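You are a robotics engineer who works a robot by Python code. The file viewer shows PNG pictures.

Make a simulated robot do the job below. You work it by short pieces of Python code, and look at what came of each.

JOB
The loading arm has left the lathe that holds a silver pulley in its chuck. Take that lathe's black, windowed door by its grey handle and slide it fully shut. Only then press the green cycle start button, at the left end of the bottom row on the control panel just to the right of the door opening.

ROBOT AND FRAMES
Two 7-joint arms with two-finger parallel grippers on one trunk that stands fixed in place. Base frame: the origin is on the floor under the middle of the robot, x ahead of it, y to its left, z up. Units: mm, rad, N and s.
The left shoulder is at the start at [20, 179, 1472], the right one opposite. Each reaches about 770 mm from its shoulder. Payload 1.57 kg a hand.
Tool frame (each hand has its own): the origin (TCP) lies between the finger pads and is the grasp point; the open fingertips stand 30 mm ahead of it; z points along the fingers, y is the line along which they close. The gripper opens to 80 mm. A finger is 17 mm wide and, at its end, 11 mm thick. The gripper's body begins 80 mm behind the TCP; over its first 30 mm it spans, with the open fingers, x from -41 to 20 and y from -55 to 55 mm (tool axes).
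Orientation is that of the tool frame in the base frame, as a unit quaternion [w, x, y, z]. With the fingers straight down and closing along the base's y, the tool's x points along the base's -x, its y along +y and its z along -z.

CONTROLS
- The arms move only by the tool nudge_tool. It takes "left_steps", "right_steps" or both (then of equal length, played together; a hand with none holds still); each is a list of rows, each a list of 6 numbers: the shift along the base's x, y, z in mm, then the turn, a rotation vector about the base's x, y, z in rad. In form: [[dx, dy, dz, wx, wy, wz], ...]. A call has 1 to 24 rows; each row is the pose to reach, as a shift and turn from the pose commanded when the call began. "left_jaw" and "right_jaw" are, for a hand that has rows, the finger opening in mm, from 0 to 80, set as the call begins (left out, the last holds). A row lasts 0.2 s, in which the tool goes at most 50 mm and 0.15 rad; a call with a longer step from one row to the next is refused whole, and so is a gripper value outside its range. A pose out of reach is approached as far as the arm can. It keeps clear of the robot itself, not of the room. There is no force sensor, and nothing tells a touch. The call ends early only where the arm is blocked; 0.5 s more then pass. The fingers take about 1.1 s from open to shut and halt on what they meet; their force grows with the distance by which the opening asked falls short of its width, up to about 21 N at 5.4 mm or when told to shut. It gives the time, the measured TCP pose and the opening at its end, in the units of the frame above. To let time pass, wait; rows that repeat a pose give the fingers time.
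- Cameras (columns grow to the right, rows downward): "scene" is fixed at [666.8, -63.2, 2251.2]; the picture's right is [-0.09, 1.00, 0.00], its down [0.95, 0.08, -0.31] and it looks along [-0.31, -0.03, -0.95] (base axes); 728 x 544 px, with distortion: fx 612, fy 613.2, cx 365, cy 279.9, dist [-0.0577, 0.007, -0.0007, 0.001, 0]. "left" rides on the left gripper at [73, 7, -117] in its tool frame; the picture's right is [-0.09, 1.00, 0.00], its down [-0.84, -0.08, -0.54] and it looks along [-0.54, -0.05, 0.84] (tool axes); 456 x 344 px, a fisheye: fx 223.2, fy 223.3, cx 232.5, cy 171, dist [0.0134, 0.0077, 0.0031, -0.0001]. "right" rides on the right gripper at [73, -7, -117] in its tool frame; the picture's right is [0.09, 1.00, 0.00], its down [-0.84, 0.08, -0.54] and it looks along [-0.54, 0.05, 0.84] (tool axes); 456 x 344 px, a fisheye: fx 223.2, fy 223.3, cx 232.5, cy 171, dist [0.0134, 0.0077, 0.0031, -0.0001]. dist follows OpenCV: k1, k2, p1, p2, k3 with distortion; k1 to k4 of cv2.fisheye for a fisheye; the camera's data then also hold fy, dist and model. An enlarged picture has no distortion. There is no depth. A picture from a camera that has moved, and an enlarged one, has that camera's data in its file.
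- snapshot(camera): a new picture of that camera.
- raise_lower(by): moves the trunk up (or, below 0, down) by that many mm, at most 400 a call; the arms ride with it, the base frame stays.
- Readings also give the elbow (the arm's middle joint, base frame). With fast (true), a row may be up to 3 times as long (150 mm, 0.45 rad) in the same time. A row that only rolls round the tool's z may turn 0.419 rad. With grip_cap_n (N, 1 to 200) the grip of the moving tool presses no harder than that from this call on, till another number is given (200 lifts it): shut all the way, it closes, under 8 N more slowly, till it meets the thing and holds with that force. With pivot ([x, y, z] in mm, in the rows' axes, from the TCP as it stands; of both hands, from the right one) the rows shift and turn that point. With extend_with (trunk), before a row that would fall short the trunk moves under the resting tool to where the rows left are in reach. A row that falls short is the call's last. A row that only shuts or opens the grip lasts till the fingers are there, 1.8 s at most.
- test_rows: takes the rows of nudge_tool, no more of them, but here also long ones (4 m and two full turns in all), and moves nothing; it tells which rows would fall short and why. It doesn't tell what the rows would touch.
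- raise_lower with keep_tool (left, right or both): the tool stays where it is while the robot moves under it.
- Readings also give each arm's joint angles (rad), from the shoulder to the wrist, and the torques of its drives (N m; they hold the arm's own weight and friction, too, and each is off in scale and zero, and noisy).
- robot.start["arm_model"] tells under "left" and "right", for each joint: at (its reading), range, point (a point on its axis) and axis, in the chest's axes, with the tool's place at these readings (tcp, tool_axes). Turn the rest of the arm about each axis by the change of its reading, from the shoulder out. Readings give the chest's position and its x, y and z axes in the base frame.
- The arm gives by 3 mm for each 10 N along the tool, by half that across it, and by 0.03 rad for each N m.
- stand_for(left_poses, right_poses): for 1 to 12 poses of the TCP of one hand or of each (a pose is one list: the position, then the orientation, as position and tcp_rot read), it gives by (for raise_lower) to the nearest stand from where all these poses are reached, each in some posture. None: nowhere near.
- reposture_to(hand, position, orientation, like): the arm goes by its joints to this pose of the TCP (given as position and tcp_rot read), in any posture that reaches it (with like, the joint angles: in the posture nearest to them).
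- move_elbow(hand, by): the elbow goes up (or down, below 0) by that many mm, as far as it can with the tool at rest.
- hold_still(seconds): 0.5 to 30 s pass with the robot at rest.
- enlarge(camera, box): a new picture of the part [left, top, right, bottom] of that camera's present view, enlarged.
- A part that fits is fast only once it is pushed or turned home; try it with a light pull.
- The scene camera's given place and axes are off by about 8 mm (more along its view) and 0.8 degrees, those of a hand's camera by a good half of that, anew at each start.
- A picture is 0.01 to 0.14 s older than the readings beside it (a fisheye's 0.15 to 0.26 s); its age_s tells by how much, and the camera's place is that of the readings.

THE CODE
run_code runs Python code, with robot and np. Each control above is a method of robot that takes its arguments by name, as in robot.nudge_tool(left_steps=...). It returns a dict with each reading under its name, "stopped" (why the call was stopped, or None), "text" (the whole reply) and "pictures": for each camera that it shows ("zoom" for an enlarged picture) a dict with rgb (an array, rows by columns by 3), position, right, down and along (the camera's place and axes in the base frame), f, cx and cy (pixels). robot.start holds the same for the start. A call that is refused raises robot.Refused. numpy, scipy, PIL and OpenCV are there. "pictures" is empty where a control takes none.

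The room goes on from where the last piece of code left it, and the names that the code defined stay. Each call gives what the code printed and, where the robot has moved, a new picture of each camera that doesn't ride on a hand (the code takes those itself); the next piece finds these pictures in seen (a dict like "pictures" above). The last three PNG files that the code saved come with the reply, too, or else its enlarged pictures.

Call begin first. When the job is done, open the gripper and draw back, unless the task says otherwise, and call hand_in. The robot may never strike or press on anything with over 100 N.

Request:
begin()

```text
The code runs in /workdir/runs/start0.
time_s: 0.0
left_position: [401.2, 12.3, 1405.3]
left_tcp_rot: [0.0, -0.001, 1.0, -0.001]
left_width: 80.1
left_joint angles: [1.916, 0.351, -1.552, 1.55, -1.246, 1.712, -1.913]
left_joint torques: [14.1, 1.68, 6.14, -2.76, -0.15, 0.02, 0.13]
left_elbow: [284.1, 252.4, 1567.0]
right_position: [372.0, -435.8, 1387.2]
right_tcp_rot: [0.0, 0.001, 1.0, 0.0]
right_width: 80.1
right_joint angles: [1.695, -0.07, 1.292, 1.47, 1.471, 1.868, 1.71]
right_joint torques: [14.25, -0.74, -5.21, 0.21, 0.01, -0.14, -0.05]
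right_elbow: [310.6, -186.2, 1516.3]
trunk travel left (down, up): [-525.0, 45.0]
chest position: [1.1, 0.0, 1472.1]
chest axes: [[1.0, -0.0004, 0.0], [0.0004, 1.0, 0.0], [0.0, 0.0, 1.0]]
at 0 s; pictures: scene
```

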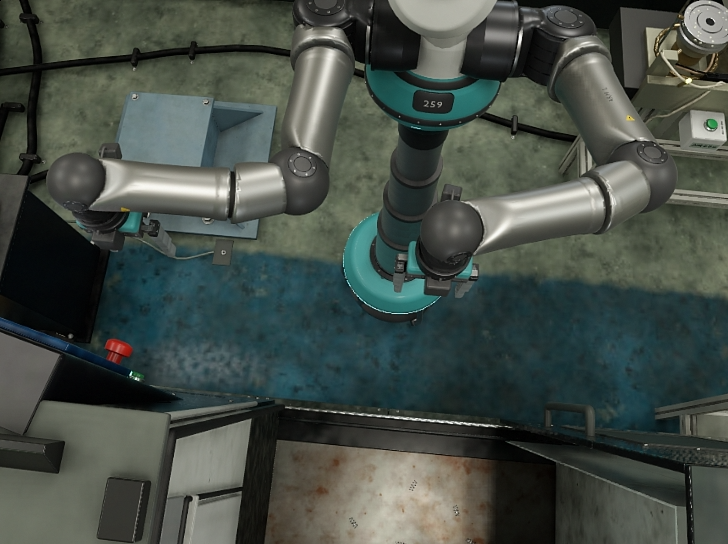

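```python
from PIL import Image
import cv2, json
print({k:v for k,v in robot.start.items() if k not in('pictures','text')})
def save(p,name,scale=1):
    im=Image.fromarray(p['rgb'])
    if scale!=1: im=im.resize((int(im.width*scale),int(im.height*scale)),Image.LANCZOS)
    im.save(name)
l=robot.snapshot(camera='left'); r=robot.snapshot(camera='right')
print(l['text'])
print({k:v for k,v in l['pictures']['left'].items() if k!='rgb'})
save(l['pictures']['left'],'l.png',2); save(r['pictures']['right'],'r.png',2)
z=robot.enlarge(camera='scene',box=[488,364,728,544]); save(z['pictures']['zoom'],'z.png')
print({k:v for k,v in z['pictures']['zoom'].items() if k!='rgb'})
```

```text
{'stopped': None, 'time_s': 0.0, 'left_position': [401.2, 12.3, 1405.3], 'left_tcp_rot': [0.0, -0.001, 1.0, -0.001], 'left_width': 80.1, 'left_joint angles': [1.916, 0.351, -1.552, 1.55, -1.246, 1.712, -1.913], 'left_joint torques': [14.1, 1.68, 6.14, -2.76, -0.15, 0.02, 0.13], 'left_elbow': [284.1, 252.4, 1567.0], 'right_position': [372.0, -435.8, 1387.2], 'right_tcp_rot': [0.0, 0.001, 1.0, 0.0], 'right_width': 80.1, 'right_joint angles': [1.695, -0.07, 1.292, 1.47, 1.471, 1.868, 1.71], 'right_joint torques': [14.25, -0.74, -5.21, 0.21, 0.01, -0.14, -0.05], 'right_elbow': [310.6, -186.2, 1516.3], 'trunk travel left (down, up)': [-525.0, 45.0], 'chest position': [1.1, 0.0, 1472.1], 'chest axes': [[1.0, -0.0004, 0.0], [0.0004, 1.0, 0.0], [0.0, 0.0, 1.0]], 'arm_model': {'left': {'at': [1.91655, 0.35011, -1.55142, 1.55038, -1.24651, 1.71147, -1.91358], 'range': [[-1.15192, 2.96706], [-0.40143, 2.56563], [-2.56563, 2.56563], [0.03491, 2.51327], [-2.86234, 2.86234], [-2.00713, 2.00713], [-3.00197, 3.00197]], 'point': [[20.0, 113.2, 0.0], [20.0, 179.2, 0.0], [97.2, 209.2, 27.8], [286.3, 252.5, 96.5], [339.9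, 182.6, 117.6], [400.9, 12.3, 143.3], [400.9, 12.2, 88.3]], 'axis': [[0.0, -1.0, 0.0], [-0.339, 0.0, 0.9408], [-0.8837, -0.343, -0.3184], [0.3451, -0.0182, -0.9384], [-0.3341, 0.9319, -0.141], [0.9413, 0.3374, 0.0001], [-0.0004, 0.0007, 1.0]], 'slides': [False, False, False, False, False, False, False], 'tcp': [401.0, 12.1, -66.7], 'tool_axes': [[-1.0, -0.0015, -0.0004], [-0.0015, 1.0, -0.0007], [0.0004, -0.0007, -1.0]]}, 'right': {'at': [1.69541, -0.06999, 1.29172, 1.47027, 1.47114, 1.86733, 1.70972], 'range': [[-1.15192, 2.96706], [-0.40143, 2.56563], [-2.56563, 2.56563], [0.03491, 2.51327], [-2.86234, 2.86234], [-2.00713, 2.00713], [-3.00197, 3.00197]], 'point': [[20.0, -113.2, 0.0], [20.0, -179.2, 0.0], [106.5, -173.1, 10.8], [309.2, -186.0, 44.1], [348.3, -262.8, 71.9], [372.3, -435.9, 125.4], [372.3, -435.9, 70.4]], 'axis': [[0.0, -1.0, 0.0], [0.1243, 0.0, -0.9922], [0.9898, 0.0699, 0.124], [0.1386, -0.2748, -0.9515], [0.1316, -0.9471, 0.2927], [0.9905, 0.1376, 0.0], [0.0001, -0.0005, -1.0]], 'slides': [False, False, False, False, False, False, False], 'tcp': [372.3, -436.0, -84.6], 'tool_axes': [[-1.0, 0.0008, -0.0001], [0.0008, 1.0, -0.0005], [0.0001, -0.0005, -1.0]]}}}
taken
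{'position': array([ 328.4,   18.9, 1523. ]), 'right': array([9.190e-02, 9.957e-01, 9.000e-04]), 'down': array([ 0.8364, -0.0776,  0.5427]), 'along': array([ 0.5405, -0.0492, -0.8399]), 'f': 223.2, 'cx': 232.5, 'cy': 171.0, 'fy': 223.3, 'dist': array([ 0.0134,  0.0077,  0.0031, -0.0001]), 'model': 'fisheye', 'age_s': 0.175}
{'position': array([ 666.8,  -63.2, 2251.2]), 'right': array([-0.0883,  0.9961,  0.    ]), 'down': array([ 0.9477,  0.0841, -0.3079]), 'along': array([-0.3066, -0.0272, -0.9514]), 'f': 1768.8, 'cx': -354.5, 'cy': -243.4, 'age_s': 0.037}
at 0 s; pictures: l.png, r.png, z.png
```

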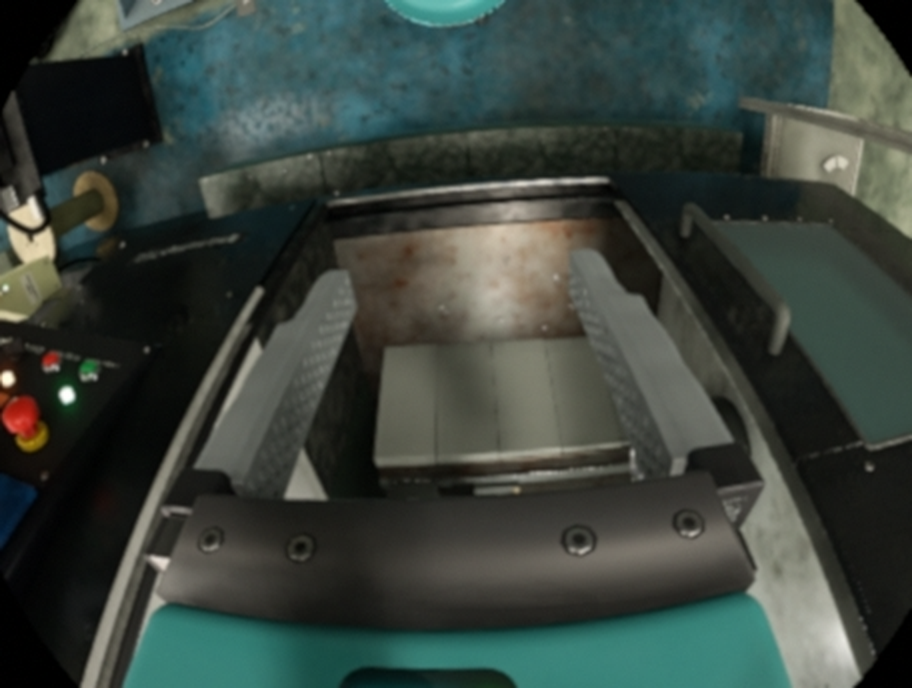

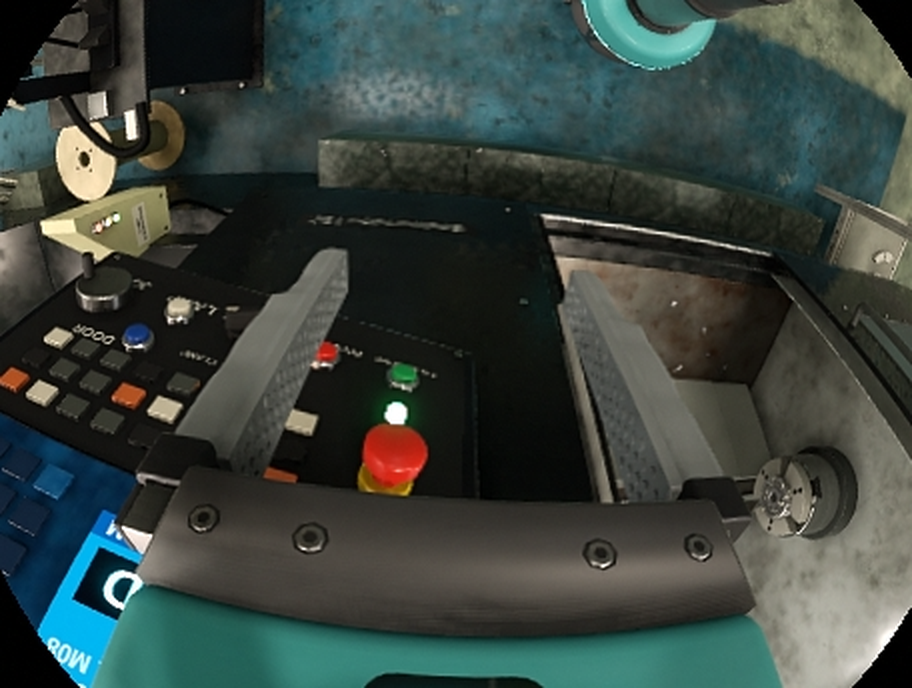

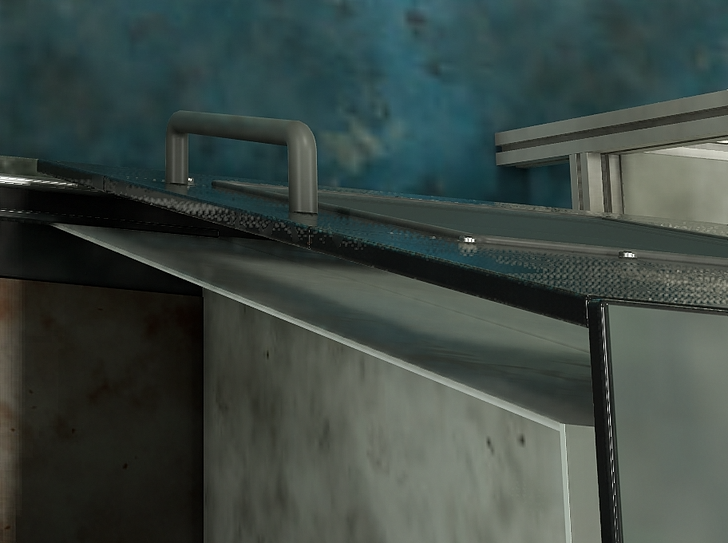

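```python
from scipy.spatial.transform import Rotation as Rot
def ray(p,u,v):
    f=p['f']; fy=p.get('fy',f)
    K=np.array([[f,0,p['cx']],[0,fy,p['cy']],[0,0,1.]])
    pt=np.array([[[u,v]]],float)
    if p.get('model')=='fisheye':
        x,y=(u-p['cx'])/f,(v-p['cy'])/fy
        td=np.hypot(x,y); k=p['dist']; t=td
        for _ in range(20):
            t=td/(1+k[0]*t**2+k[1]*t**4+k[2]*t**6+k[3]*t**8)
        s=np.sin(t)/max(td,1e-9)
        d=np.array([x*s,y*s,np.cos(t)])
    elif 'dist' in p:
        x,y=cv2.undistortPoints(pt,K,np.array(p['dist'],float))[0,0]; d=np.array([x,y,1])
    else:
        d=np.array([(u-p['cx'])/f,(v-p['cy'])/fy,1])
    w=d[0]*np.array(p['right'])+d[1]*np.array(p['down'])+d[2]*np.array(p['along'])
    return np.array(p['position'],float),w/np.linalg.norm(w)
def proj(p,X):
    d=np.array(X,float)-np.array(p['position'])
    c=np.array([d@p['right'],d@p['down'],d@p['along']])
    f=p['f']; fy=p.get('fy',f)
    if p.get('model')=='fisheye':
        r=np.hypot(c[0],c[1]); t=np.arctan2(r,c[2]); k=p['dist']
        td=t*(1+k[0]*t**2+k[1]*t**4+k[2]*t**6+k[3]*t**8)
        return np.array([p['cx']+f*td*c[0]/r,p['cy']+fy*td*c[1]/r])
    if 'dist' in p:
        K=np.array([[f,0,p['cx']],[0,fy,p['cy']],[0,0,1.]])
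        return cv2.projectPoints(c[None],np.zeros(3),np.zeros(3),K,np.array(p['dist'],float))[0][0,0]
    return np.array([p['cx']+f*c[0]/c[2],p['cy']+fy*c[1]/c[2]])
def tri(*rays):
    A=np.zeros((3,3));b=np.zeros(3)
    for o,d in rays:
        M=np.eye(3)-np.outer(d,d);A+=M;b+=M@o
    X=np.linalg.solve(A,b)
    return X.round(1),[round(float(np.linalg.norm(np.cross(X-o,d))),1) for o,d in rays]
L0=l['pictures']['left'];R0=r['pictures']['right'];Z0=z['pictures']['zoom'];S0=robot.start['pictures']['scene']
for a,b in [((686,232),(177,182)),((690,207),(180,120)),((783,314),(302,130)),((776,350),(303,212))]:
    print(tri(ray(L0,a[0]/2,a[1]/2),ray(Z0,*b)))
print('green',tri(ray(L0,90/2,370/2),ray(R0,403/2,374/2)))
print('estop',tri(ray(L0,21/2,414/2),ray(R0,394/2,452/2),ray(S0,118,348)))
print('opening bottom right',tri(ray(L0,326/2,200/2),ray(R0,540/2,214/2),ray(S0,282,405)))
print('opening bottom left',tri(ray(L0,610/2,180/2),ray(R0,778/2,253/2),ray(S0,503,422)))
z2=robot.enlarge(camera='scene',box=[0,300,320,544]); save(z2['pictures']['zoom'],'z.png')
z3=robot.enlarge(camera='right',box=[0,100,260,300]); save(z3['pictures']['zoom'],'z3.png')
z4=robot.enlarge(camera='left',box=[280,40,456,260]); save(z4['pictures']['zoom'],'z4.png')
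```

```text
(array([533.3, 306.3, 968.2]), [4.0, 4.0])
(array([492.2, 303.2, 981.4]), [2.4, 2.4])
(array([ 524.7,  304.6, 1212.1]), [0.6, 0.6])
(array([ 568.8,  307.7, 1210.3]), [2.8, 2.8])
green (array([ 549.4, -477.2, 1177.6]), [0.5, 0.5])
estop (array([ 514.5, -468.1, 1304.6]), [5.6, 2.8, 5.4])
opening bottom right (array([ 516.5, -279.6,  686.6]), [9.5, 7.6, 9.3])
opening bottom left (array([511.4, 265.9, 721.4]), [5.7, 2.6, 3.7])
at 0 s; pictures: z.png, z3.png, z4.png
```

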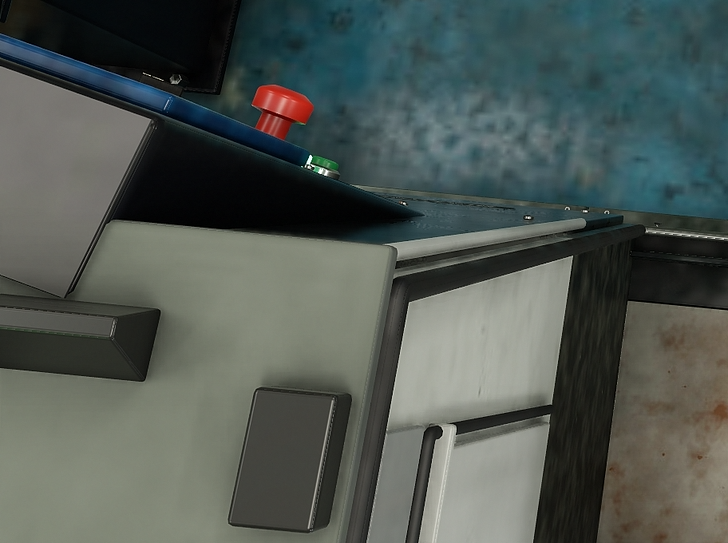

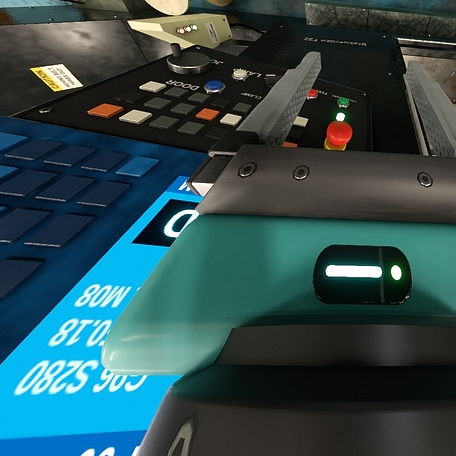

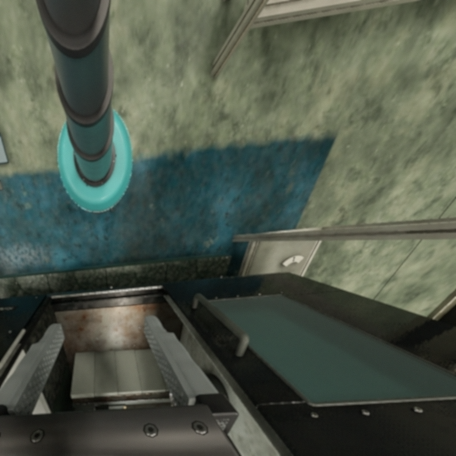

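```python
def q2R(q): return Rot.from_quat([q[1],q[2],q[3],q[0]])
def R2q(R):
    q=R.as_quat(); return [float(q[3]),float(q[0]),float(q[1]),float(q[2])]
def ori(pitch=0,yaw=0,camup=True,roll=0):
    # pitch: degrees down from +x; yaw about base z
    if camup: M=np.array([[0,0,1],[0,-1,0],[1,0,0]]).T
    else: M=np.array([[0,0,-1],[0,1,0],[1,0,0]]).T
    return Rot.from_euler('z',yaw,degrees=True)*Rot.from_euler('y',pitch,degrees=True)*Rot.from_matrix(M)*Rot.from_euler('z',roll,degrees=True)
for cu in (True,False):
  for pitch in (0,8,25,45):
    q=R2q(ori(pitch,0,cu))
    poses=[[510,y,1130]+q for y in (305,200,100,0,-100,-200,-260)]
    try:
        s=robot.stand_for(left_poses=poses); print(cu,pitch,s['text'])
    except robot.Refused as e: print(e)
```

```text
True 0 by: None
True 8 by: None
True 25 by: None
True 45 by: None
False 0 by: None
False 8 by: None
False 25 by: None
False 45 by: None
at 0 s; pictures: scene
```

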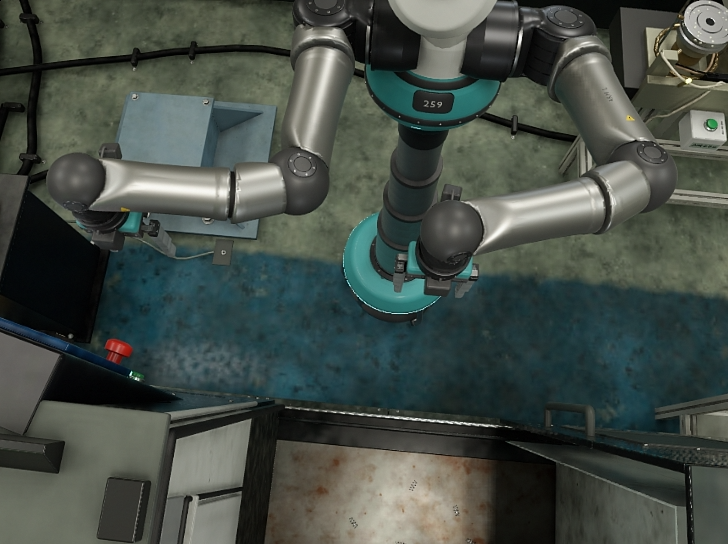

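```python
from scipy.optimize import least_squares
AM=robot.start['arm_model']
def fk(hand,q,chest=(1.1,0,1472.1),full=False):
    m=AM[hand]; R=np.eye(3); t=np.zeros(3); pts=[]
    for i in range(7):
        p=np.array(m['point'][i]); a=np.array(m['axis'][i]); a=a/np.linalg.norm(a)
        pts.append(R@p+t+chest)
        Ri=Rot.from_rotvec(a*(q[i]-m['at'][i])).as_matrix()
        t=t+R@(p-Ri@p); R=R@Ri
    pos=R@np.array(m['tcp'])+t+chest
    Rt=R@np.array(m['tool_axes']).T
    return (pos,Rt,np.array(pts)) if full else (pos,Rt)
def ik(hand,pos,R,q0,chest,w=0.5,margin=0.05):
    rg=np.array(AM[hand]['range']); lo=rg[:,0]+margin; hi=rg[:,1]-margin
    q0=np.clip(q0,lo+1e-4,hi-1e-4); Rm=R.as_matrix()
    def f(q):
        p,Rt=fk(hand,q,chest)
        return np.r_[p-pos,300*Rot.from_matrix(Rt@Rm.T).as_rotvec(),w*(q-q0)]
    s=least_squares(f,q0,bounds=(lo,hi),max_nfev=60)
    return s.x,np.linalg.norm(s.fun[:6])
for cu in (True,False):
  for (y,yaw) in [(305,0),(100,0),(-100,0),(-200,0),(-260,0),(-260,-20),(-260,-35),(305,-20)]:
    s=robot.stand_for(left_poses=[[510,y,1130]+R2q(ori(8,yaw,cu))]); print(cu,y,yaw,s['text'])
for cu in (True,False):
  for (y,yaw) in [(305,0),(305,20),(305,35),(200,0),(100,0),(-100,0),(-260,0)]:
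    s=robot.stand_for(right_poses=[[510,y,1130]+R2q(ori(8,yaw,cu))]); print('R',cu,y,yaw,s['text'])
```

```text
True 305 0 by: 0.0
True 100 0 by: 0.0
True -100 0 by: -100.0
True -200 0 by: -200.0
True -260 0 by: None
True -260 -20 by: -200.0
True -260 -35 by: -200.0
True 305 -20 by: -100.0
False 305 0 by: 0.0
False 100 0 by: 0.0
False -100 0 by: -100.0
False -200 0 by: -200.0
False -260 0 by: None
False -260 -20 by: -200.0
False -260 -35 by: -200.0
False 305 -20 by: -100.0
R True 305 0 by: None
R True 305 20 by: None
R True 305 35 by: -300.0
R True 200 0 by: -300.0
R True 100 0 by: -100.0
R True -100 0 by: 0.0
R True -260 0 by: 0.0
R False 305 0 by: None
R False 305 20 by: None
R False 305 35 by: -300.0
R False 200 0 by: -300.0
R False 100 0 by: -100.0
R False -100 0 by: 0.0
R False -260 0 by: 0.0
at 0 s; pictures: scene
```

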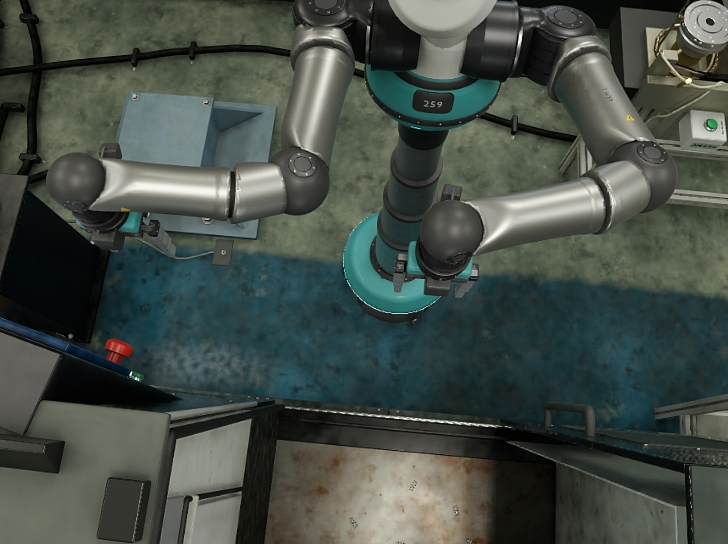

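```python
np.set_printoptions(precision=2,suppress=True,linewidth=160)
qL=np.array(AM['left']['at'])
for cu in (False,True):
  for dz in (-200,):
    ch=np.array([1.1,0,1472.1+dz]); q=qL.copy()
    if cu: q[6]+=np.pi
    p0=np.array([401,12,1405+dz]); print('camup',cu,dz)
    for s in np.linspace(0,1,9):
        p=p0+(np.array([400,305,1150])-p0)*s
        q,e=ik('left',p,ori(90-(90-15)*s,0,cu),q,ch,w=2)
        print(' ',p,q,round(e,1),fk('left',q,ch,True)[2][3])
    for y in np.linspace(305,-260,8):
        yaw=-25*(305-y)/565
        p=np.array([515,y,1150])
        q,e=ik('left',p,ori(15,yaw,cu),q,ch,w=2)
        print(' ',p,q,round(e,1),fk('left',q,ch,True)[2][3])
```

```text
camup False -200
  [ 401.   12. 1205.] [ 1.92  0.35 -1.55  1.56 -1.25  1.71 -1.91] 0.0 [ 287.35  252.78 1368.54]
  [ 400.88   48.62 1198.12] [ 1.93  0.52 -1.56  1.8  -1.38  1.63 -1.85] 0.0 [ 271.    298.42 1366.65]
  [ 400.75   85.25 1191.25] [ 1.94  0.68 -1.58  2.02 -1.53  1.57 -1.8 ] 0.0 [ 249.17  340.28 1359.51]
  [ 400.62  121.88 1184.38] [ 1.93  0.85 -1.6   2.21 -1.72  1.52 -1.77] 0.0 [ 221.54  378.96 1346.41]
  [ 400.5  158.5 1177.5] [ 1.9   1.03 -1.63  2.38 -1.93  1.46 -1.77] 0.0 [ 186.55  414.13 1327.21]
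  [ 400.38  195.12 1170.62] [ 1.85  1.21 -1.67  2.46 -2.15  1.36 -1.82] 8.9 [ 145.59  441.92 1304.93]
  [ 400.25  231.75 1163.75] [ 1.74  1.4  -1.68  2.46 -2.38  1.16 -1.9 ] 26.7 [  96.89  461.62 1281.99]
  [ 400.12  268.38 1156.88] [ 1.6   1.61 -1.73  2.46 -2.73  0.87 -1.84] 29.0 [  38.5   471.23 1268.13]
  [ 400.  305. 1150.] [ 2.41  2.   -2.52  2.46 -2.81  0.7  -2.17] 16.5 [ -33.07  450.89 1178.02]
  [ 515.  305. 1150.] [ 0.23  1.05 -0.19  2.12 -2.81  0.82 -2.33] 0.4 [  83.02  428.63 1132.26]
  [ 515.    224.29 1150.  ] [ 0.27  0.41  0.02  2.2  -2.81  1.12 -2.95] 7.6 [ 120.76  294.74 1022.46]
  [ 515.    143.57 1150.  ] [ 0.39  0.49 -0.22  2.2  -2.81  1.15 -2.78] 32.1 [ 145.22  310.29 1041.86]
  [ 515.     62.86 1150.  ] [ 2.24  0.27 -2.52  2.15 -2.81  1.14 -0.75] 33.9 [ 258.26  240.99 1431.91]
  [ 515.    -17.86 1150.  ] [ 2.23  0.02 -2.52  2.04 -2.81  1.13 -0.6 ] 14.4 [ 265.78  168.7  1432.18]
  [ 515.    -98.57 1150.  ] [ 2.16 -0.12 -2.44  1.88 -2.79  1.09 -0.62] 0.0 [ 271.26  126.15 1414.25]
  [ 515.   -179.29 1150.  ] [ 2.11 -0.29 -2.37  1.65 -2.69  1.   -0.71] 0.0 [ 266.09   76.76 1394.93]
  [ 515. -260. 1150.] [ 1.87 -0.35 -2.15  1.34 -2.7   0.97 -1.07] 0.0 [ 279.34   56.75 1334.72]
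camup True -200
  [ 401.   12. 1205.] [ 1.92  0.35 -1.55  1.56 -1.25  1.71  1.23] 0.0 [ 287.35  252.76 1368.53]
  [ 400.88   48.62 1198.12] [ 1.93  0.52 -1.56  1.8  -1.38  1.63  1.29] 0.0 [ 271.    298.4  1366.65]
  [ 400.75   85.25 1191.25] [ 1.94  0.68 -1.58  2.02 -1.53  1.57  1.34] 0.0 [ 249.17  340.27 1359.51]
  [ 400.62  121.88 1184.38] [ 1.93  0.85 -1.6   2.21 -1.72  1.52  1.37] 0.0 [ 221.54  378.95 1346.42]
  [ 400.5  158.5 1177.5] [ 1.9   1.03 -1.63  2.38 -1.93  1.46  1.37] 0.0 [ 186.55  414.12 1327.22]
  [ 400.38  195.12 1170.62] [ 1.85  1.21 -1.67  2.46 -2.15  1.36  1.32] 8.8 [ 145.58  441.93 1304.94]
  [ 400.25  231.75 1163.75] [ 1.74  1.4  -1.68  2.46 -2.38  1.16  1.24] 26.7 [  96.89  461.62 1282.  ]
  [ 400.12  268.38 1156.88] [ 1.6   1.61 -1.73  2.46 -2.73  0.87  1.3 ] 29.0 [  38.5   471.23 1268.13]
  [ 400.  305. 1150.] [ 2.41  2.   -2.52  2.46 -2.81  0.7   0.97] 16.4 [ -33.01  450.91 1178.05]
  [ 515.  305. 1150.] [ 0.23  1.05 -0.19  2.12 -2.81  0.82  0.81] 0.4 [  83.05  428.72 1132.45]
  [ 515.    224.29 1150.  ] [ 0.27  0.36  0.04  2.2  -2.81  1.14  0.14] 7.5 [ 122.1   282.89 1017.84]
  [ 515.    143.57 1150.  ] [ 0.39  0.49 -0.22  2.2  -2.81  1.15  0.36] 32.1 [ 145.33  310.52 1042.05]
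  [ 515.     62.86 1150.  ] [ 2.24  0.27 -2.52  2.15 -2.81  1.14  2.39] 33.9 [ 258.23  241.04 1431.94]
  [ 515.    -17.86 1150.  ] [ 2.23  0.02 -2.52  2.04 -2.81  1.13  2.55] 14.4 [ 265.75  168.73 1432.22]
  [ 515.    -98.57 1150.  ] [ 2.16 -0.12 -2.44  1.88 -2.79  1.09  2.52] 0.0 [ 271.24  126.17 1414.3 ]
  [ 515.   -179.29 1150.  ] [ 2.11 -0.29 -2.37  1.65 -2.69  1.    2.43] 0.0 [ 266.07   76.78 1394.98]
  [ 515. -260. 1150.] [ 1.87 -0.35 -2.15  1.34 -2.7   0.97  2.07] 0.0 [ 279.32   56.75 1334.79]
at 0 s; pictures: none, as the robot has not moved
```

```python
def ik2(hand,pos,R,q0,chest,w=3,wc=3):
    rg=np.array(AM[hand]['range']); lo=rg[:,0]+.02; hi=rg[:,1]-.02; mid=rg.mean(1); half=(rg[:,1]-rg[:,0])/2
    q0=np.clip(q0,lo+1e-4,hi-1e-4); Rm=R.as_matrix()
    def f(q):
        p,Rt=fk(hand,q,chest)
        return np.r_[p-pos,300*Rot.from_matrix(Rt@Rm.T).as_rotvec(),w*(q-q0),wc*((q-mid)/half)**3]
    s=least_squares(f,q0,bounds=(lo,hi),max_nfev=40)
    return s.x,np.linalg.norm(s.fun[:6])
for dz,pitch,q0 in [(-200,12,[0.5,0.7,-0.7,2.0,0.3,-1.0,0]),(-150,12,[0.5,0.7,-0.7,2.0,0.3,-1.0,0]),(-200,40,[1.5,0.9,-1.3,2.0,-2,1.0,1]),(-150,35,[1.5,0.9,-1.3,2.0,-2,1.0,1])]:
    ch=np.array([1.1,0,1472.1+dz]); q=np.array(q0); print(dz,pitch)
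    for y in np.linspace(305,-260,8):
        yaw=-25*(305-y)/565
        p=np.array([518,y,1160])
        q,e=ik2('left',p,ori(pitch,yaw,True),q,ch)
        print(' ',p,q,round(e,1),fk('left',q,ch,True)[2][3])
```

```text
-200 12
  [ 518.  305. 1160.] [ 0.79  1.36 -0.96  2.12  0.04 -0.72 -1.72] 0.1 [  91.68  459.17 1224.8 ]
  [ 518.    224.29 1160.  ] [ 0.86  1.17 -1.01  2.2   0.04 -0.91 -1.81] 0.0 [ 132.99  438.43 1195.42]
  [ 518.    143.57 1160.  ] [ 0.93  0.95 -1.09  2.22  0.01 -1.09 -1.87] 0.0 [ 181.03  401.75 1169.66]
  [ 518.     62.86 1160.  ] [ 1.    0.72 -1.18  2.17 -0.04 -1.21 -1.9 ] 0.0 [ 226.09  350.7  1153.07]
  [ 518.    -17.86 1160.  ] [ 1.06  0.48 -1.26  2.05 -0.07 -1.27 -1.91] 0.0 [ 260.95  290.55 1146.9 ]
  [ 518.    -98.57 1160.  ] [ 1.11  0.26 -1.32  1.88 -0.09 -1.28 -1.89] 0.0 [ 282.95  226.34 1150.4 ]
  [ 518.   -179.29 1160.  ] [ 1.17  0.03 -1.38  1.65 -0.09 -1.22 -1.86] 0.0 [ 291.83  160.56 1162.75]
  [ 518. -260. 1160.] [ 1.23 -0.21 -1.43  1.34 -0.08 -1.1  -1.81] 0.1 [ 285.83   92.3  1182.84]
-150 12
  [ 518.  305. 1160.] [ 0.7   1.32 -1.02  2.05 -0.19 -0.69 -1.55] 0.1 [  94.57  455.07 1258.08]
  [ 518.    224.29 1160.  ] [ 0.77  1.15 -1.08  2.13 -0.16 -0.86 -1.68] 0.0 [ 129.79  434.15 1228.37]
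  [ 518.    143.57 1160.  ] [ 0.83  0.94 -1.14  2.15 -0.17 -1.01 -1.78] 0.0 [ 171.35  398.44 1199.79]
  [ 518.     62.86 1160.  ] [ 0.88  0.71 -1.21  2.1  -0.19 -1.13 -1.84] 0.0 [ 211.35  348.8  1178.43]
  [ 518.    -17.86 1160.  ] [ 0.93  0.48 -1.28  1.99 -0.22 -1.19 -1.87] 0.0 [ 243.41  289.68 1167.26]
  [ 518.    -98.57 1160.  ] [ 0.98  0.25 -1.33  1.82 -0.23 -1.19 -1.87] 0.0 [ 264.72  225.8  1166.93]
  [ 518.   -179.29 1160.  ] [ 1.03  0.03 -1.39  1.59 -0.24 -1.14 -1.84] 0.0 [ 274.57  159.56 1177.3 ]
  [ 518. -260. 1160.] [ 1.1  -0.21 -1.44  1.27 -0.22 -1.03 -1.79] 0.1 [ 270.5    89.95 1197.86]
-200 40
  [ 518.  305. 1160.] [ 1.45  1.28 -1.35  1.96 -2.16  1.02  0.82] 0.0 [ 131.19  450.18 1265.01]
  [ 518.    224.29 1160.  ] [ 1.46  1.12 -1.36  2.04 -2.25  1.14  0.97] 0.0 [ 173.01  429.03 1261.72]
  [ 518.    143.57 1160.  ] [ 1.5   0.92 -1.4   2.06 -2.31  1.24  1.1 ] 0.0 [ 220.07  393.48 1262.38]
  [ 518.     62.86 1160.  ] [ 1.55  0.69 -1.46  2.   -2.35  1.29  1.2 ] 0.0 [ 262.99  343.77 1269.55]
  [ 518.    -17.86 1160.  ] [ 1.6   0.46 -1.53  1.88 -2.35  1.3   1.27] 0.0 [ 294.4   283.18 1281.96]
  [ 518.    -98.57 1160.  ] [ 1.65  0.22 -1.59  1.7  -2.32  1.26  1.3 ] 0.0 [ 310.5   215.52 1295.07]
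  [ 518.   -179.29 1160.  ] [ 1.68 -0.03 -1.63  1.44 -2.27  1.17  1.28] 0.0 [ 309.8   143.27 1303.16]
  [ 518. -260. 1160.] [ 1.68 -0.3  -1.64  1.06 -2.2   1.07  1.15] 0.1 [ 289.02   65.19 1300.79]
-150 35
  [ 518.  305. 1160.] [ 1.28  1.31 -1.38  2.   -2.44  0.85  1.01] 0.1 [ 120.67  453.21 1297.48]
  [ 518.    224.29 1160.  ] [ 1.26  1.14 -1.36  2.08 -2.54  1.01  1.11] 0.1 [ 162.03  432.68 1283.53]
  [ 518.    143.57 1160.  ] [ 1.28  0.94 -1.38  2.1  -2.6   1.16  1.19] 0.1 [ 209.51  397.31 1271.82]
  [ 518.     62.86 1160.  ] [ 1.33  0.71 -1.44  2.04 -2.64  1.25  1.26] 0.1 [ 254.34  347.77 1269.32]
  [ 518.    -17.86 1160.  ] [ 1.4   0.48 -1.52  1.92 -2.64  1.28  1.33] 0.0 [ 289.22  287.64 1277.91]
  [ 518.    -98.57 1160.  ] [ 1.47  0.24 -1.6   1.74 -2.61  1.25  1.38] 0.0 [ 309.3   220.41 1293.1 ]
  [ 518.   -179.29 1160.  ] [ 1.53 -0.01 -1.66  1.49 -2.55  1.16  1.39] 0.0 [ 311.67  148.58 1306.86]
  [ 518. -260. 1160.] [ 1.54 -0.28 -1.69  1.14 -2.47  1.02  1.31] 0.1 [ 293.25   72.35 1311.13]
at 0 s; pictures: none, as the robot has not moved
```

```python
state=dict(robot.start)
def upd(res):
    global state
    for k,v in res.items():
        if k not in('pictures','text'): state[k]=v
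    return res
def cur(hand): return np.array(state[hand+'_position'],float),q2R(state[hand+'_tcp_rot'])
def rows_to(hand,pos,R=None,step=25,rstep=0.1,n=None):
    p0,R0_=cur(hand)
    d=np.array(pos,float)-p0
    w=np.zeros(3) if R is None else (R*R0_.inv()).as_rotvec()
    if n is None: n=int(max(1,np.ceil(np.linalg.norm(d)/step),np.ceil(np.linalg.norm(w)/rstep)))
    return [[float(x) for x in np.r_[d*s,w*s]] for s in np.arange(1,n+1)/n]
def show(res,hand):
    print('t',res['time_s'],'stopped',res['stopped'],'pos',res[hand+'_position'],'rot',res[hand+'_tcp_rot'],'w',res[hand+'_width'])
    print('   q',res[hand+'_joint angles'],'tau',res[hand+'_joint torques'],'elbow',res[hand+'_elbow'],'chest',res['chest position'])
def go(hand,pos,R=None,step=25,rstep=0.1,jaw=None,test=True,**kw):
    rows=rows_to(hand,pos,R,step,rstep)
    assert len(rows)<=24,len(rows)
    a={hand+'_steps':rows}
    if jaw is not None: a[hand+'_jaw']=jaw
    res=upd(robot.nudge_tool(**a,**kw)); show(res,hand); return res
def snap(c): return robot.snapshot(camera=c)['pictures'][c]
rows=rows_to('left',[430,130,1330],ori(45,0,False))
print(robot.test_rows(left_steps=rows)['text'])
```

```text
every row is in reach
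at 0 s; pictures: scene
```

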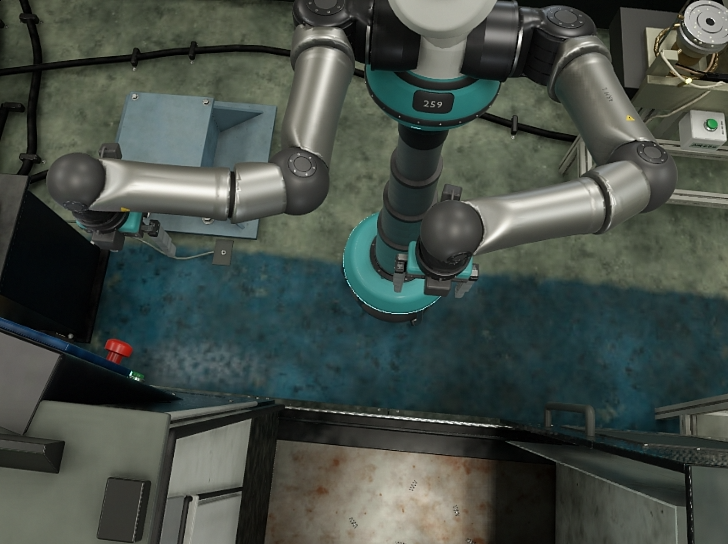

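```python
go('left',[430,130,1330],ori(45,0,False))
L1=snap('left')
def saver(p,name,scale=2):
    im=Image.fromarray(p['rgb']); im=im.resize((int(im.width*scale),int(im.height*scale)),Image.LANCZOS); im.save(name)
saver(L1,'l.png')
```

```text
t 2.1 stopped None pos [429.3, 130.8, 1330.0] rot [0.383, 0.001, 0.924, -0.001] w 80.1
   q [1.791, 0.904, -1.789, 2.363, -2.302, 1.388, -1.574] tau [10.26, -0.4, 6.07, -1.93, -0.69, 0.08, 0.19] elbow [218.2, 387.7, 1510.6] chest [1.0, 0.0, 1472.1]
at 2 s; pictures: scene, l.png
```

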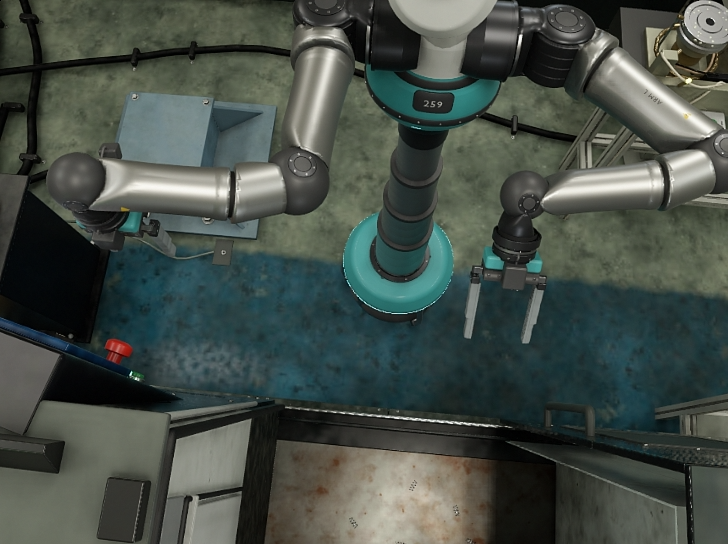

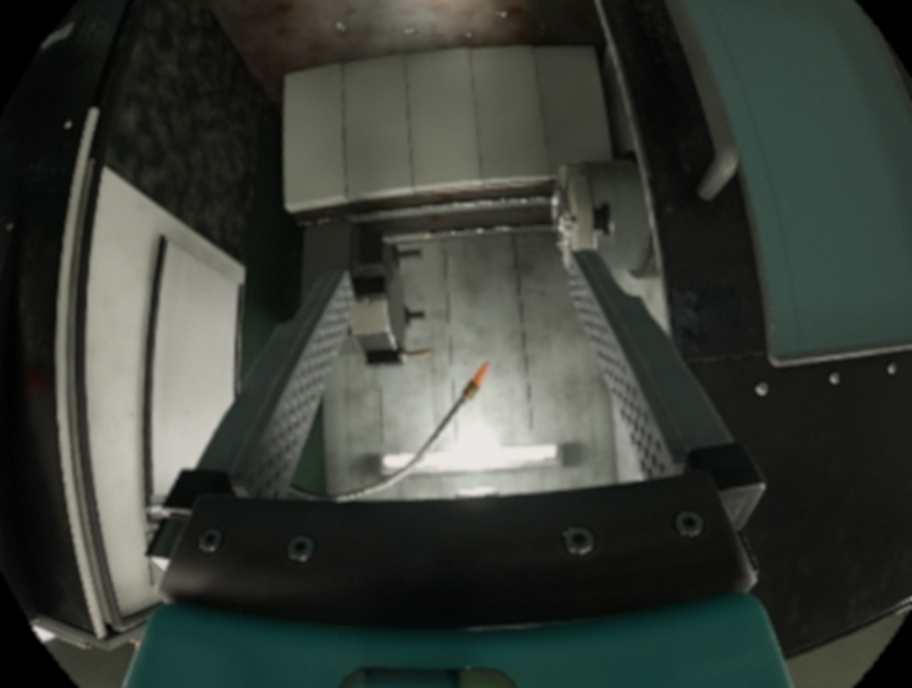

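```python
qR=np.array(state['right_joint angles']); ch=np.array(state['chest position'])
rng=np.random.default_rng(0); sols=[]
rg=np.array(AM['right']['range'])
for cu in (True,False):
    for k in range(14):
        q0=rg[:,0]+(rg[:,1]-rg[:,0])*(0.15+0.7*rng.random(7)); q0[2]=rng.uniform(-1.2,0.6); q0[0]=rng.uniform(-0.2,1)
        q,e=ik2('right',np.array([410,-480,1380]),ori(5,0,cu),q0,ch,w=1,wc=3)
        if e<1:
            path=[fk('right',qR+(q-qR)*s,ch,True) for s in np.linspace(0,1,21)]
            P=np.array([p[0] for p in path])
            print(cu,q,'elbow',path[-1][2][3],'tcp min',P.min(0),'max',P.max(0))
```

```text
True [ 0.05  0.49  0.91  1.97  1.19 -1.08  2.59] elbow [  50.23 -335.55 1226.49] tcp min [ 208.66 -687.78 1350.79] max [ 412.28 -435.81 1558.23]
True [-0.2   0.66  0.84  1.97 -1.84  0.81 -0.44] elbow [  -2.69 -374.3  1255.3 ] tcp min [  92.95 -506.62 1361.67] max [ 410.93 -418.45 1613.28]
True [ 0.18  0.4   0.97  1.97  1.13 -1.23  2.52] elbow [  84.08 -313.74 1220.01] tcp min [ 224.51 -684.62 1355.55] max [ 413.84 -435.81 1554.31]
True [ 0.21  2.06 -0.98  1.97 -1.33 -0.73  0.03] elbow [  11.7  -447.45 1588.63] tcp min [  62.77 -587.77 1379.99] max [ 516.84 -317.43 1844.49]
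True [ 0.31  2.03 -1.03  1.97 -1.35 -0.68  0.01] elbow [   2.1  -450.87 1579.17] tcp min [  60.01 -585.3  1379.99] max [ 515.34 -304.95 1848.07]
True [-0.3   0.73  0.83  1.97 -1.8   0.7  -0.4 ] elbow [ -21.09 -389.7  1273.24] tcp min [  88.34 -514.97 1359.7 ] max [ 410.18 -430.31 1617.1 ]
True [ 0.59  1.97 -1.18  1.97 -1.39 -0.54 -0.04] elbow [ -19.85 -457.51 1552.74] tcp min [  50.78 -579.33 1380.  ] max [ 513.76 -269.13 1858.27]
True [-0.18  0.65  0.85  1.97  1.29 -0.83  2.69] elbow [   0.68 -371.58 1252.55] tcp min [ 177.15 -692.96 1341.93] max [ 410.06 -435.81 1566.95]
True [ 1.92  2.   -2.04  1.97  0.21 -0.01 -1.98] elbow [ -66.82 -454.55 1426.28] tcp min [ -28.8  -585.62 1380.06] max [ 446.92 -215.04 1916.53]
True [-0.35  0.77  0.83  1.97  1.36 -0.65  2.76] elbow [ -28.17 -396.07 1281.9 ] tcp min [ 150.55 -696.3  1334.24] max [ 410.11 -435.81 1574.83]
True [ 0.27  0.34  1.01  1.97  1.08 -1.33  2.47] elbow [ 106.82 -300.1  1219.82] tcp min [ 233.75 -682.6  1358.46] max [ 414.84 -435.81 1552.97]
True [ 0.8   1.95 -1.32  1.97 -1.41 -0.45 -0.07] elbow [ -32.42 -460.31 1533.32] tcp min [  41.97 -575.28 1379.98] max [ 510.89 -242.48 1865.33]
False [-0.37  0.78  0.83  1.97 -1.78  0.62  2.77] elbow [ -31.38 -399.06 1286.24] tcp min [  85.35 -520.22 1358.28] max [ 410.07 -435.81 1619.21]
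False [-0.43  0.82  0.83  1.97  1.38 -0.57 -0.35] elbow [ -38.02 -405.45 1296.16] tcp min [ 138.38 -697.31 1330.62] max [ 410.07 -435.81 1578.59]
False [-0.24  2.26 -0.84  1.97 -1.21 -1.05 -2.98] elbow [  78.94 -417.71 1631.41] tcp min [  64.62 -604.1  1380.02] max [ 519.25 -372.92 1826.96]
False [ 0.35  2.02 -1.05  1.97  1.79  0.65  0.  ] elbow [  -1.67 -452.15 1575.11] tcp min [ 116.3  -635.65 1380.  ] max [ 459.72 -407.96 1808.82]
False [-0.22  0.68  0.84  1.97 -1.83  0.78  2.71] elbow [  -7.42 -378.14 1259.4 ] tcp min [  91.85 -508.68 1361.23] max [ 410.83 -421.19 1614.28]
False [-0.01  0.53  0.89  1.97  1.22 -1.02 -0.53] elbow [  37.11 -344.57 1231.23] tcp min [ 201.6  -689.01 1348.74] max [ 411.62 -435.81 1560.2 ]
False [ 0.77  1.95 -1.3   1.97  1.73  0.46 -0.07] elbow [ -30.73 -459.98 1536.22] tcp min [ 112.37 -628.24 1379.99] max [ 465.21 -380.98 1852.55]
False [-0.07  0.57  0.87  1.97  1.25 -0.95 -0.49] elbow [  21.82 -355.52 1238.56] tcp min [ 192.17 -690.53 1346.12] max [ 410.84 -435.81 1562.76]
False [-0.39  0.79  0.83  1.97 -1.77  0.6   2.78] elbow [ -33.82 -401.34 1289.68] tcp min [  84.58 -521.52 1357.88] max [ 410.02 -435.81 1619.65]
False [ 1.04  1.93 -1.47  1.97  1.7   0.36 -0.11] elbow [ -43.19 -461.74 1513.06] tcp min [ 101.56 -624.34 1380.  ] max [ 466.21 -361.81 1880.67]
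False [-0.43  0.82  0.83  1.97  1.38 -0.57 -0.35] elbow [ -38.62 -406.06 1297.15] tcp min [ 137.57 -697.37 1330.36] max [ 410.09 -435.81 1578.84]
False [ 1.93  2.   -2.05  1.97  0.73 -0.01  0.65] elbow [ -66.94 -454.26 1424.84] tcp min [ -19.41 -597.38 1380.05] max [ 444.69 -247.85 1935.2 ]
at 2 s; pictures: none, as the robot has not moved
```

```python
like=[-0.1,0.59,0.87,1.97,-1.88,0.92,-0.47]
q,e=ik2('right',np.array([410,-480,1380]),ori(5,0,True),np.array(like),ch,w=3,wc=1)
print(q,e)
for s in np.linspace(0,1,11):
    p,Rt,pts=fk('right',qR+(q-qR)*s,ch,True); print(p,pts[3],pts[5])
res=upd(robot.reposture_to(hand='right',position=[410,-480,1380],orientation=R2q(ori(5,0,True)),like=[float(x) for x in q])); show(res,'right')
R1=snap('right'); saver(R1,'r.png')
```

```text
[-0.1   0.59  0.86  1.97 -1.88  0.92 -0.48] 0.0008709743064649655
[ 373.37 -435.81 1387.63] [ 310.18 -186.   1516.36] [ 373.31 -435.9  1597.63]
[ 261.01 -481.74 1363.22] [ 312.4  -205.01 1465.15] [ 359.82 -458.17 1547.02]
[ 161.74 -499.82 1395.16] [ 304.46 -223.85 1414.8 ] [ 339.23 -476.27 1504.91]
[ 104.71 -492.69 1464.67] [ 286.86 -242.46 1367.48] [ 314.57 -490.16 1471.96]
[ 103.56 -468.68 1541.88] [ 260.57 -260.75 1325.18] [ 288.75 -499.88 1447.91]
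[ 152.88 -439.38 1596.93] [ 226.98 -278.64 1289.59] [ 264.26 -505.52 1431.64]
[ 231.97 -416.51 1610.48] [ 187.83 -296.08 1262.02] [ 243.   -507.25 1421.42]
[ 313.92 -408.74 1579.63] [ 145.07 -312.98 1243.33] [ 226.08 -505.27 1415.12]
[ 376.01 -419.41 1516.92] [ 100.8  -329.29 1233.92] [ 213.84 -499.86 1410.49]
[ 407.22 -445.79 1443.55] [  57.1  -344.95 1233.67] [ 205.79 -491.33 1405.45]
[ 410. -480. 1380.] [  15.94 -359.89 1241.99] [ 200.8  -480.03 1398.31]
Traceback (most recent call last):
  File "code10", line 7, in <module>
    res=upd(robot.reposture_to(hand='right',position=[410,-480,1380],orientation=R2q(ori(5,0,True)),like=[float(x) for x in q])); show(res,'right')
            ~~~~~~~~~~~~~~~~~~^^^^^^^^^^^^^^^^^^^^^^^^^^^^^^^^^^^^^^^^^^^^^^^^^^^^^^^^^^^^^^^^^^^^^^^^^^^^^^^^^^^^^^^^^^^^^^^^^
Refused: it found no way there; nothing moved
at 2 s; pictures: scene
```

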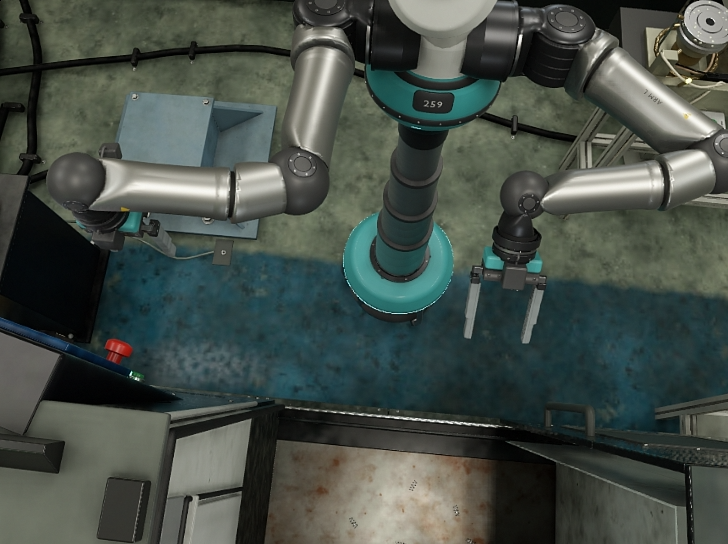

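```python
qgoal=q.copy()
def joint_go(hand,qq):
    p,Rt=fk(hand,qq,np.array(state['chest position']))
    res=upd(robot.reposture_to(hand=hand,position=[float(x) for x in p],orientation=R2q(Rot.from_matrix(Rt)),like=[float(x) for x in qq])); show(res,hand); return res
joint_go('right',qR+(qgoal-qR)*0.5)
```

```text
Traceback (most recent call last):
  File "code11", line 6, in <module>
    joint_go('right',qR+(qgoal-qR)*0.5)
    ~~~~~~~~^^^^^^^^^^^^^^^^^^^^^^^^^^^
  File "code11", line 5, in joint_go
    res=upd(robot.reposture_to(hand=hand,position=[float(x) for x in p],orientation=R2q(Rot.from_matrix(Rt)),like=[float(x) for x in qq])); show(res,hand); return res
            ~~~~~~~~~~~~~~~~~~^^^^^^^^^^^^^^^^^^^^^^^^^^^^^^^^^^^^^^^^^^^^^^^^^^^^^^^^^^^^^^^^^^^^^^^^^^^^^^^^^^^^^^^^^^^^^^^^^^^^^^^^^^^
Refused: it found no way there; nothing moved
at 2 s; pictures: scene
```

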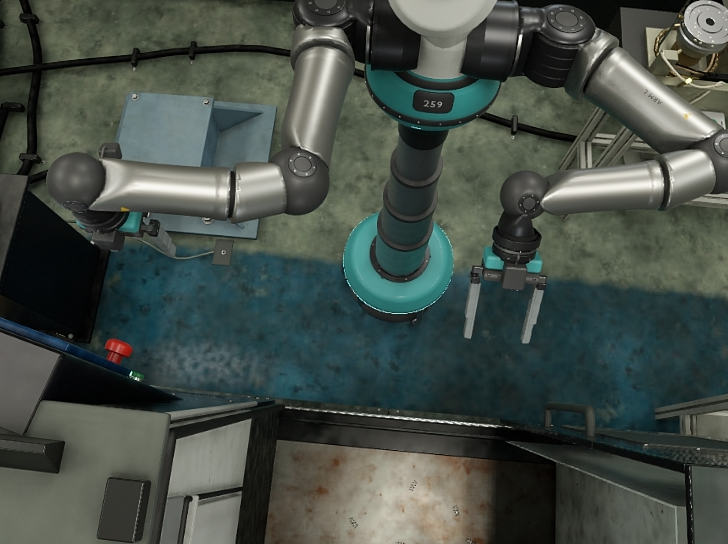

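```python
for tgt,o in [([410,-480,1380],ori(5,0,False)),([410,-480,1330],ori(45,0,False)),([400,-520,1250],ori(45,0,False)),([400,-500,1250],ori(10,0,False))]:
    rows=rows_to('right',tgt,o)
    print(tgt,len(rows),robot.test_rows(right_steps=rows)['text'])
# model continuation
for tgt,pit in [([410,-480,1380],5),([410,-500,1250],5)]:
  q=qR.copy(); p0=cur('right')[0]
  for s in np.linspace(0,1,7):
    q,e=ik2('right',p0+(np.array(tgt)-p0)*s,ori(90-(90-pit)*s,0,False),q,ch)
    print(q,round(e,1),fk('right',q,ch,True)[2][3])
```

```text
[410, -480, 1380] 15 every row is in reach
[410, -480, 1330] 8 every row is in reach
[400, -520, 1250] 8 every row is in reach
[400, -500, 1250] 14 every row is in reach
[ 1.81 -0.1   1.44  1.48  1.34  1.74  1.72] 0.0 [ 304.19 -179.28 1545.8 ]
[ 1.94 -0.11  1.57  1.66  1.45  1.57  1.6 ] 0.0 [ 293.84 -175.23 1577.79]
[ 2.05 -0.08  1.69  1.81  1.61  1.46  1.41] 0.0 [ 282.05 -182.54 1604.28]
[ 2.14 -0.01  1.81  1.93  1.82  1.41  1.19] 0.0 [ 269.87 -202.49 1624.26]
[2.21 0.1  1.93 2.   2.02 1.44 0.95] 0.0 [ 256.99 -235.51 1635.71]
[2.27 0.27 2.07 2.02 2.18 1.52 0.71] 0.0 [ 239.96 -280.89 1637.45]
[2.31 0.49 2.23 1.97 2.25 1.61 0.48] 0.0 [ 214.46 -335.49 1626.3 ]
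[ 1.81 -0.1   1.44  1.48  1.34  1.74  1.72] 0.0 [ 304.19 -179.28 1545.8 ]
[ 1.9  -0.1   1.6   1.67  1.49  1.54  1.57] 0.0 [ 298.01 -177.82 1566.41]
[ 1.97 -0.05  1.75  1.83  1.71  1.42  1.34] 0.0 [ 291.99 -192.79 1581.68]
[2.01 0.07 1.91 1.92 1.96 1.39 1.07] 0.0 [ 285.83 -225.69 1587.56]
[2.02 0.25 2.09 1.93 2.19 1.45 0.79] 0.0 [ 275.27 -275.02 1580.71]
[2.   0.49 2.29 1.85 2.3  1.55 0.53] 0.1 [ 253.48 -334.66 1558.21]
[1.87 0.72 2.55 1.66 2.34 1.67 0.37] 0.1 [ 227.79 -382.68 1510.36]
at 2 s; pictures: scene
```

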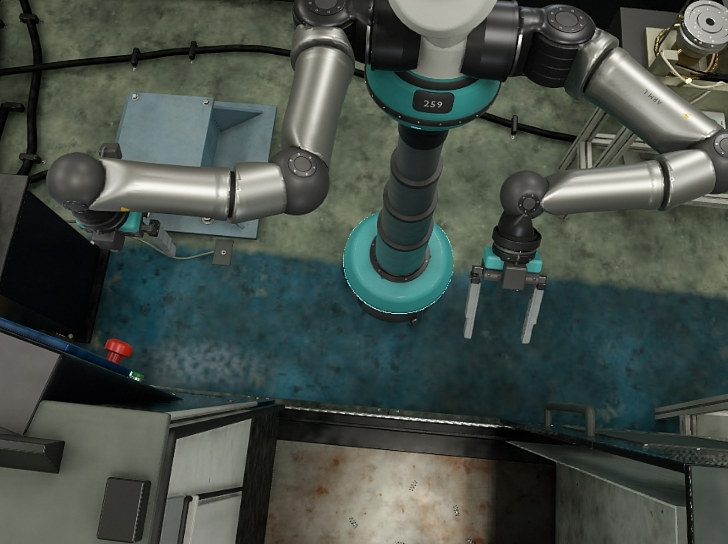

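```python
go('right',[390,-500,1350],ori(15,0,False))
R1=snap('right'); saver(R1,'r.png')
```

```text
t 5.4 stopped None pos [389.4, -500.7, 1350.6] rot [0.608, -0.001, 0.794, -0.003] w 80.1
   q [2.046, 0.374, 2.065, 1.916, 2.325, 1.728, 0.712] tau [9.55, -4.19, -3.67, -2.52, 0.66, 0.51, 0.1] elbow [256.8, -308.2, 1581.3] chest [0.9, 0.2, 1473.8]
at 5 s; pictures: scene, r.png
```

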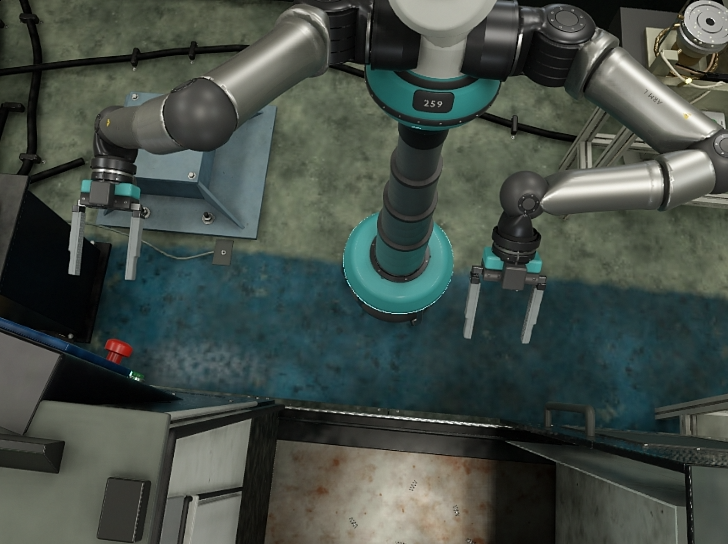

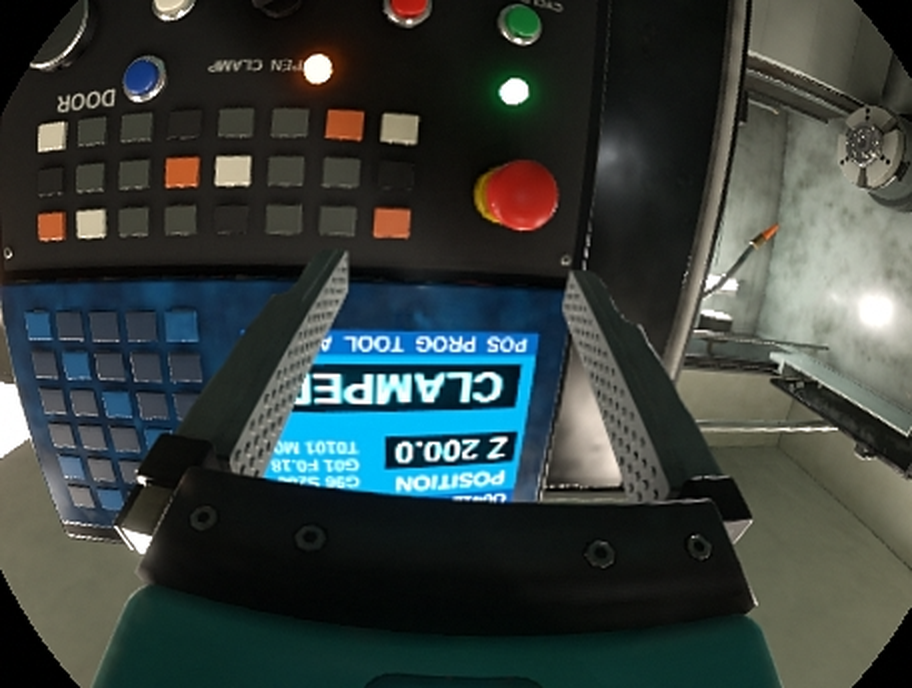

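```python
res=upd(robot.raise_lower(by=-100)); show(res,'left'); show(res,'right')
R2=snap('right'); L2=snap('left')
res=upd(robot.raise_lower(by=-100)); show(res,'left'); show(res,'right')
R3=snap('right'); L3=snap('left')
saver(R2,'r2.png'); saver(R3,'r3.png'); saver(L3,'l3.png')
```

```text
t 7.1 stopped None pos [429.7, 130.3, 1229.8] rot [0.383, 0.001, 0.924, 0.0] w 80.1
   q [1.808, 0.902, -1.808, 2.361, -2.299, 1.381, -1.567] tau [10.17, -0.68, 5.97, -1.95, -0.86, -0.09, 0.2] elbow [219.9, 390.2, 1414.2] chest [0.3, -0.9, 1372.1]
t 7.1 stopped None pos [390.3, -500.7, 1250.2] rot [0.608, 0.0, 0.794, -0.002] w 80.1
   q [2.054, 0.375, 2.065, 1.916, 2.318, 1.723, 0.71] tau [9.39, -4.22, -3.38, -2.71, 0.8, 0.4, -0.08] elbow [259.4, -311.0, 1483.7] chest [0.3, -0.9, 1372.1]
t 8.9 stopped None pos [429.7, 130.9, 1131.1] rot [0.383, 0.001, 0.924, 0.0] w 80.1
   q [1.805, 0.901, -1.812, 2.36, -2.306, 1.379, -1.564] tau [10.46, -0.2, 5.94, -1.56, -0.79, -0.05, 0.17] elbow [219.8, 390.1, 1314.4] chest [0.9, 1.0, 1274.6]
t 8.9 stopped None pos [390.2, -500.4, 1150.6] rot [0.608, 0.0, 0.794, -0.001] w 80.1
   q [2.049, 0.379, 2.07, 1.915, 2.321, 1.723, 0.707] tau [9.41, -4.23, -2.66, -2.39, 0.77, 0.38, -0.14] elbow [258.1, -308.3, 1384.5] chest [0.9, 1.0, 1274.6]
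at 9 s; pictures: scene, r2.png, r3.png, l3.png
```

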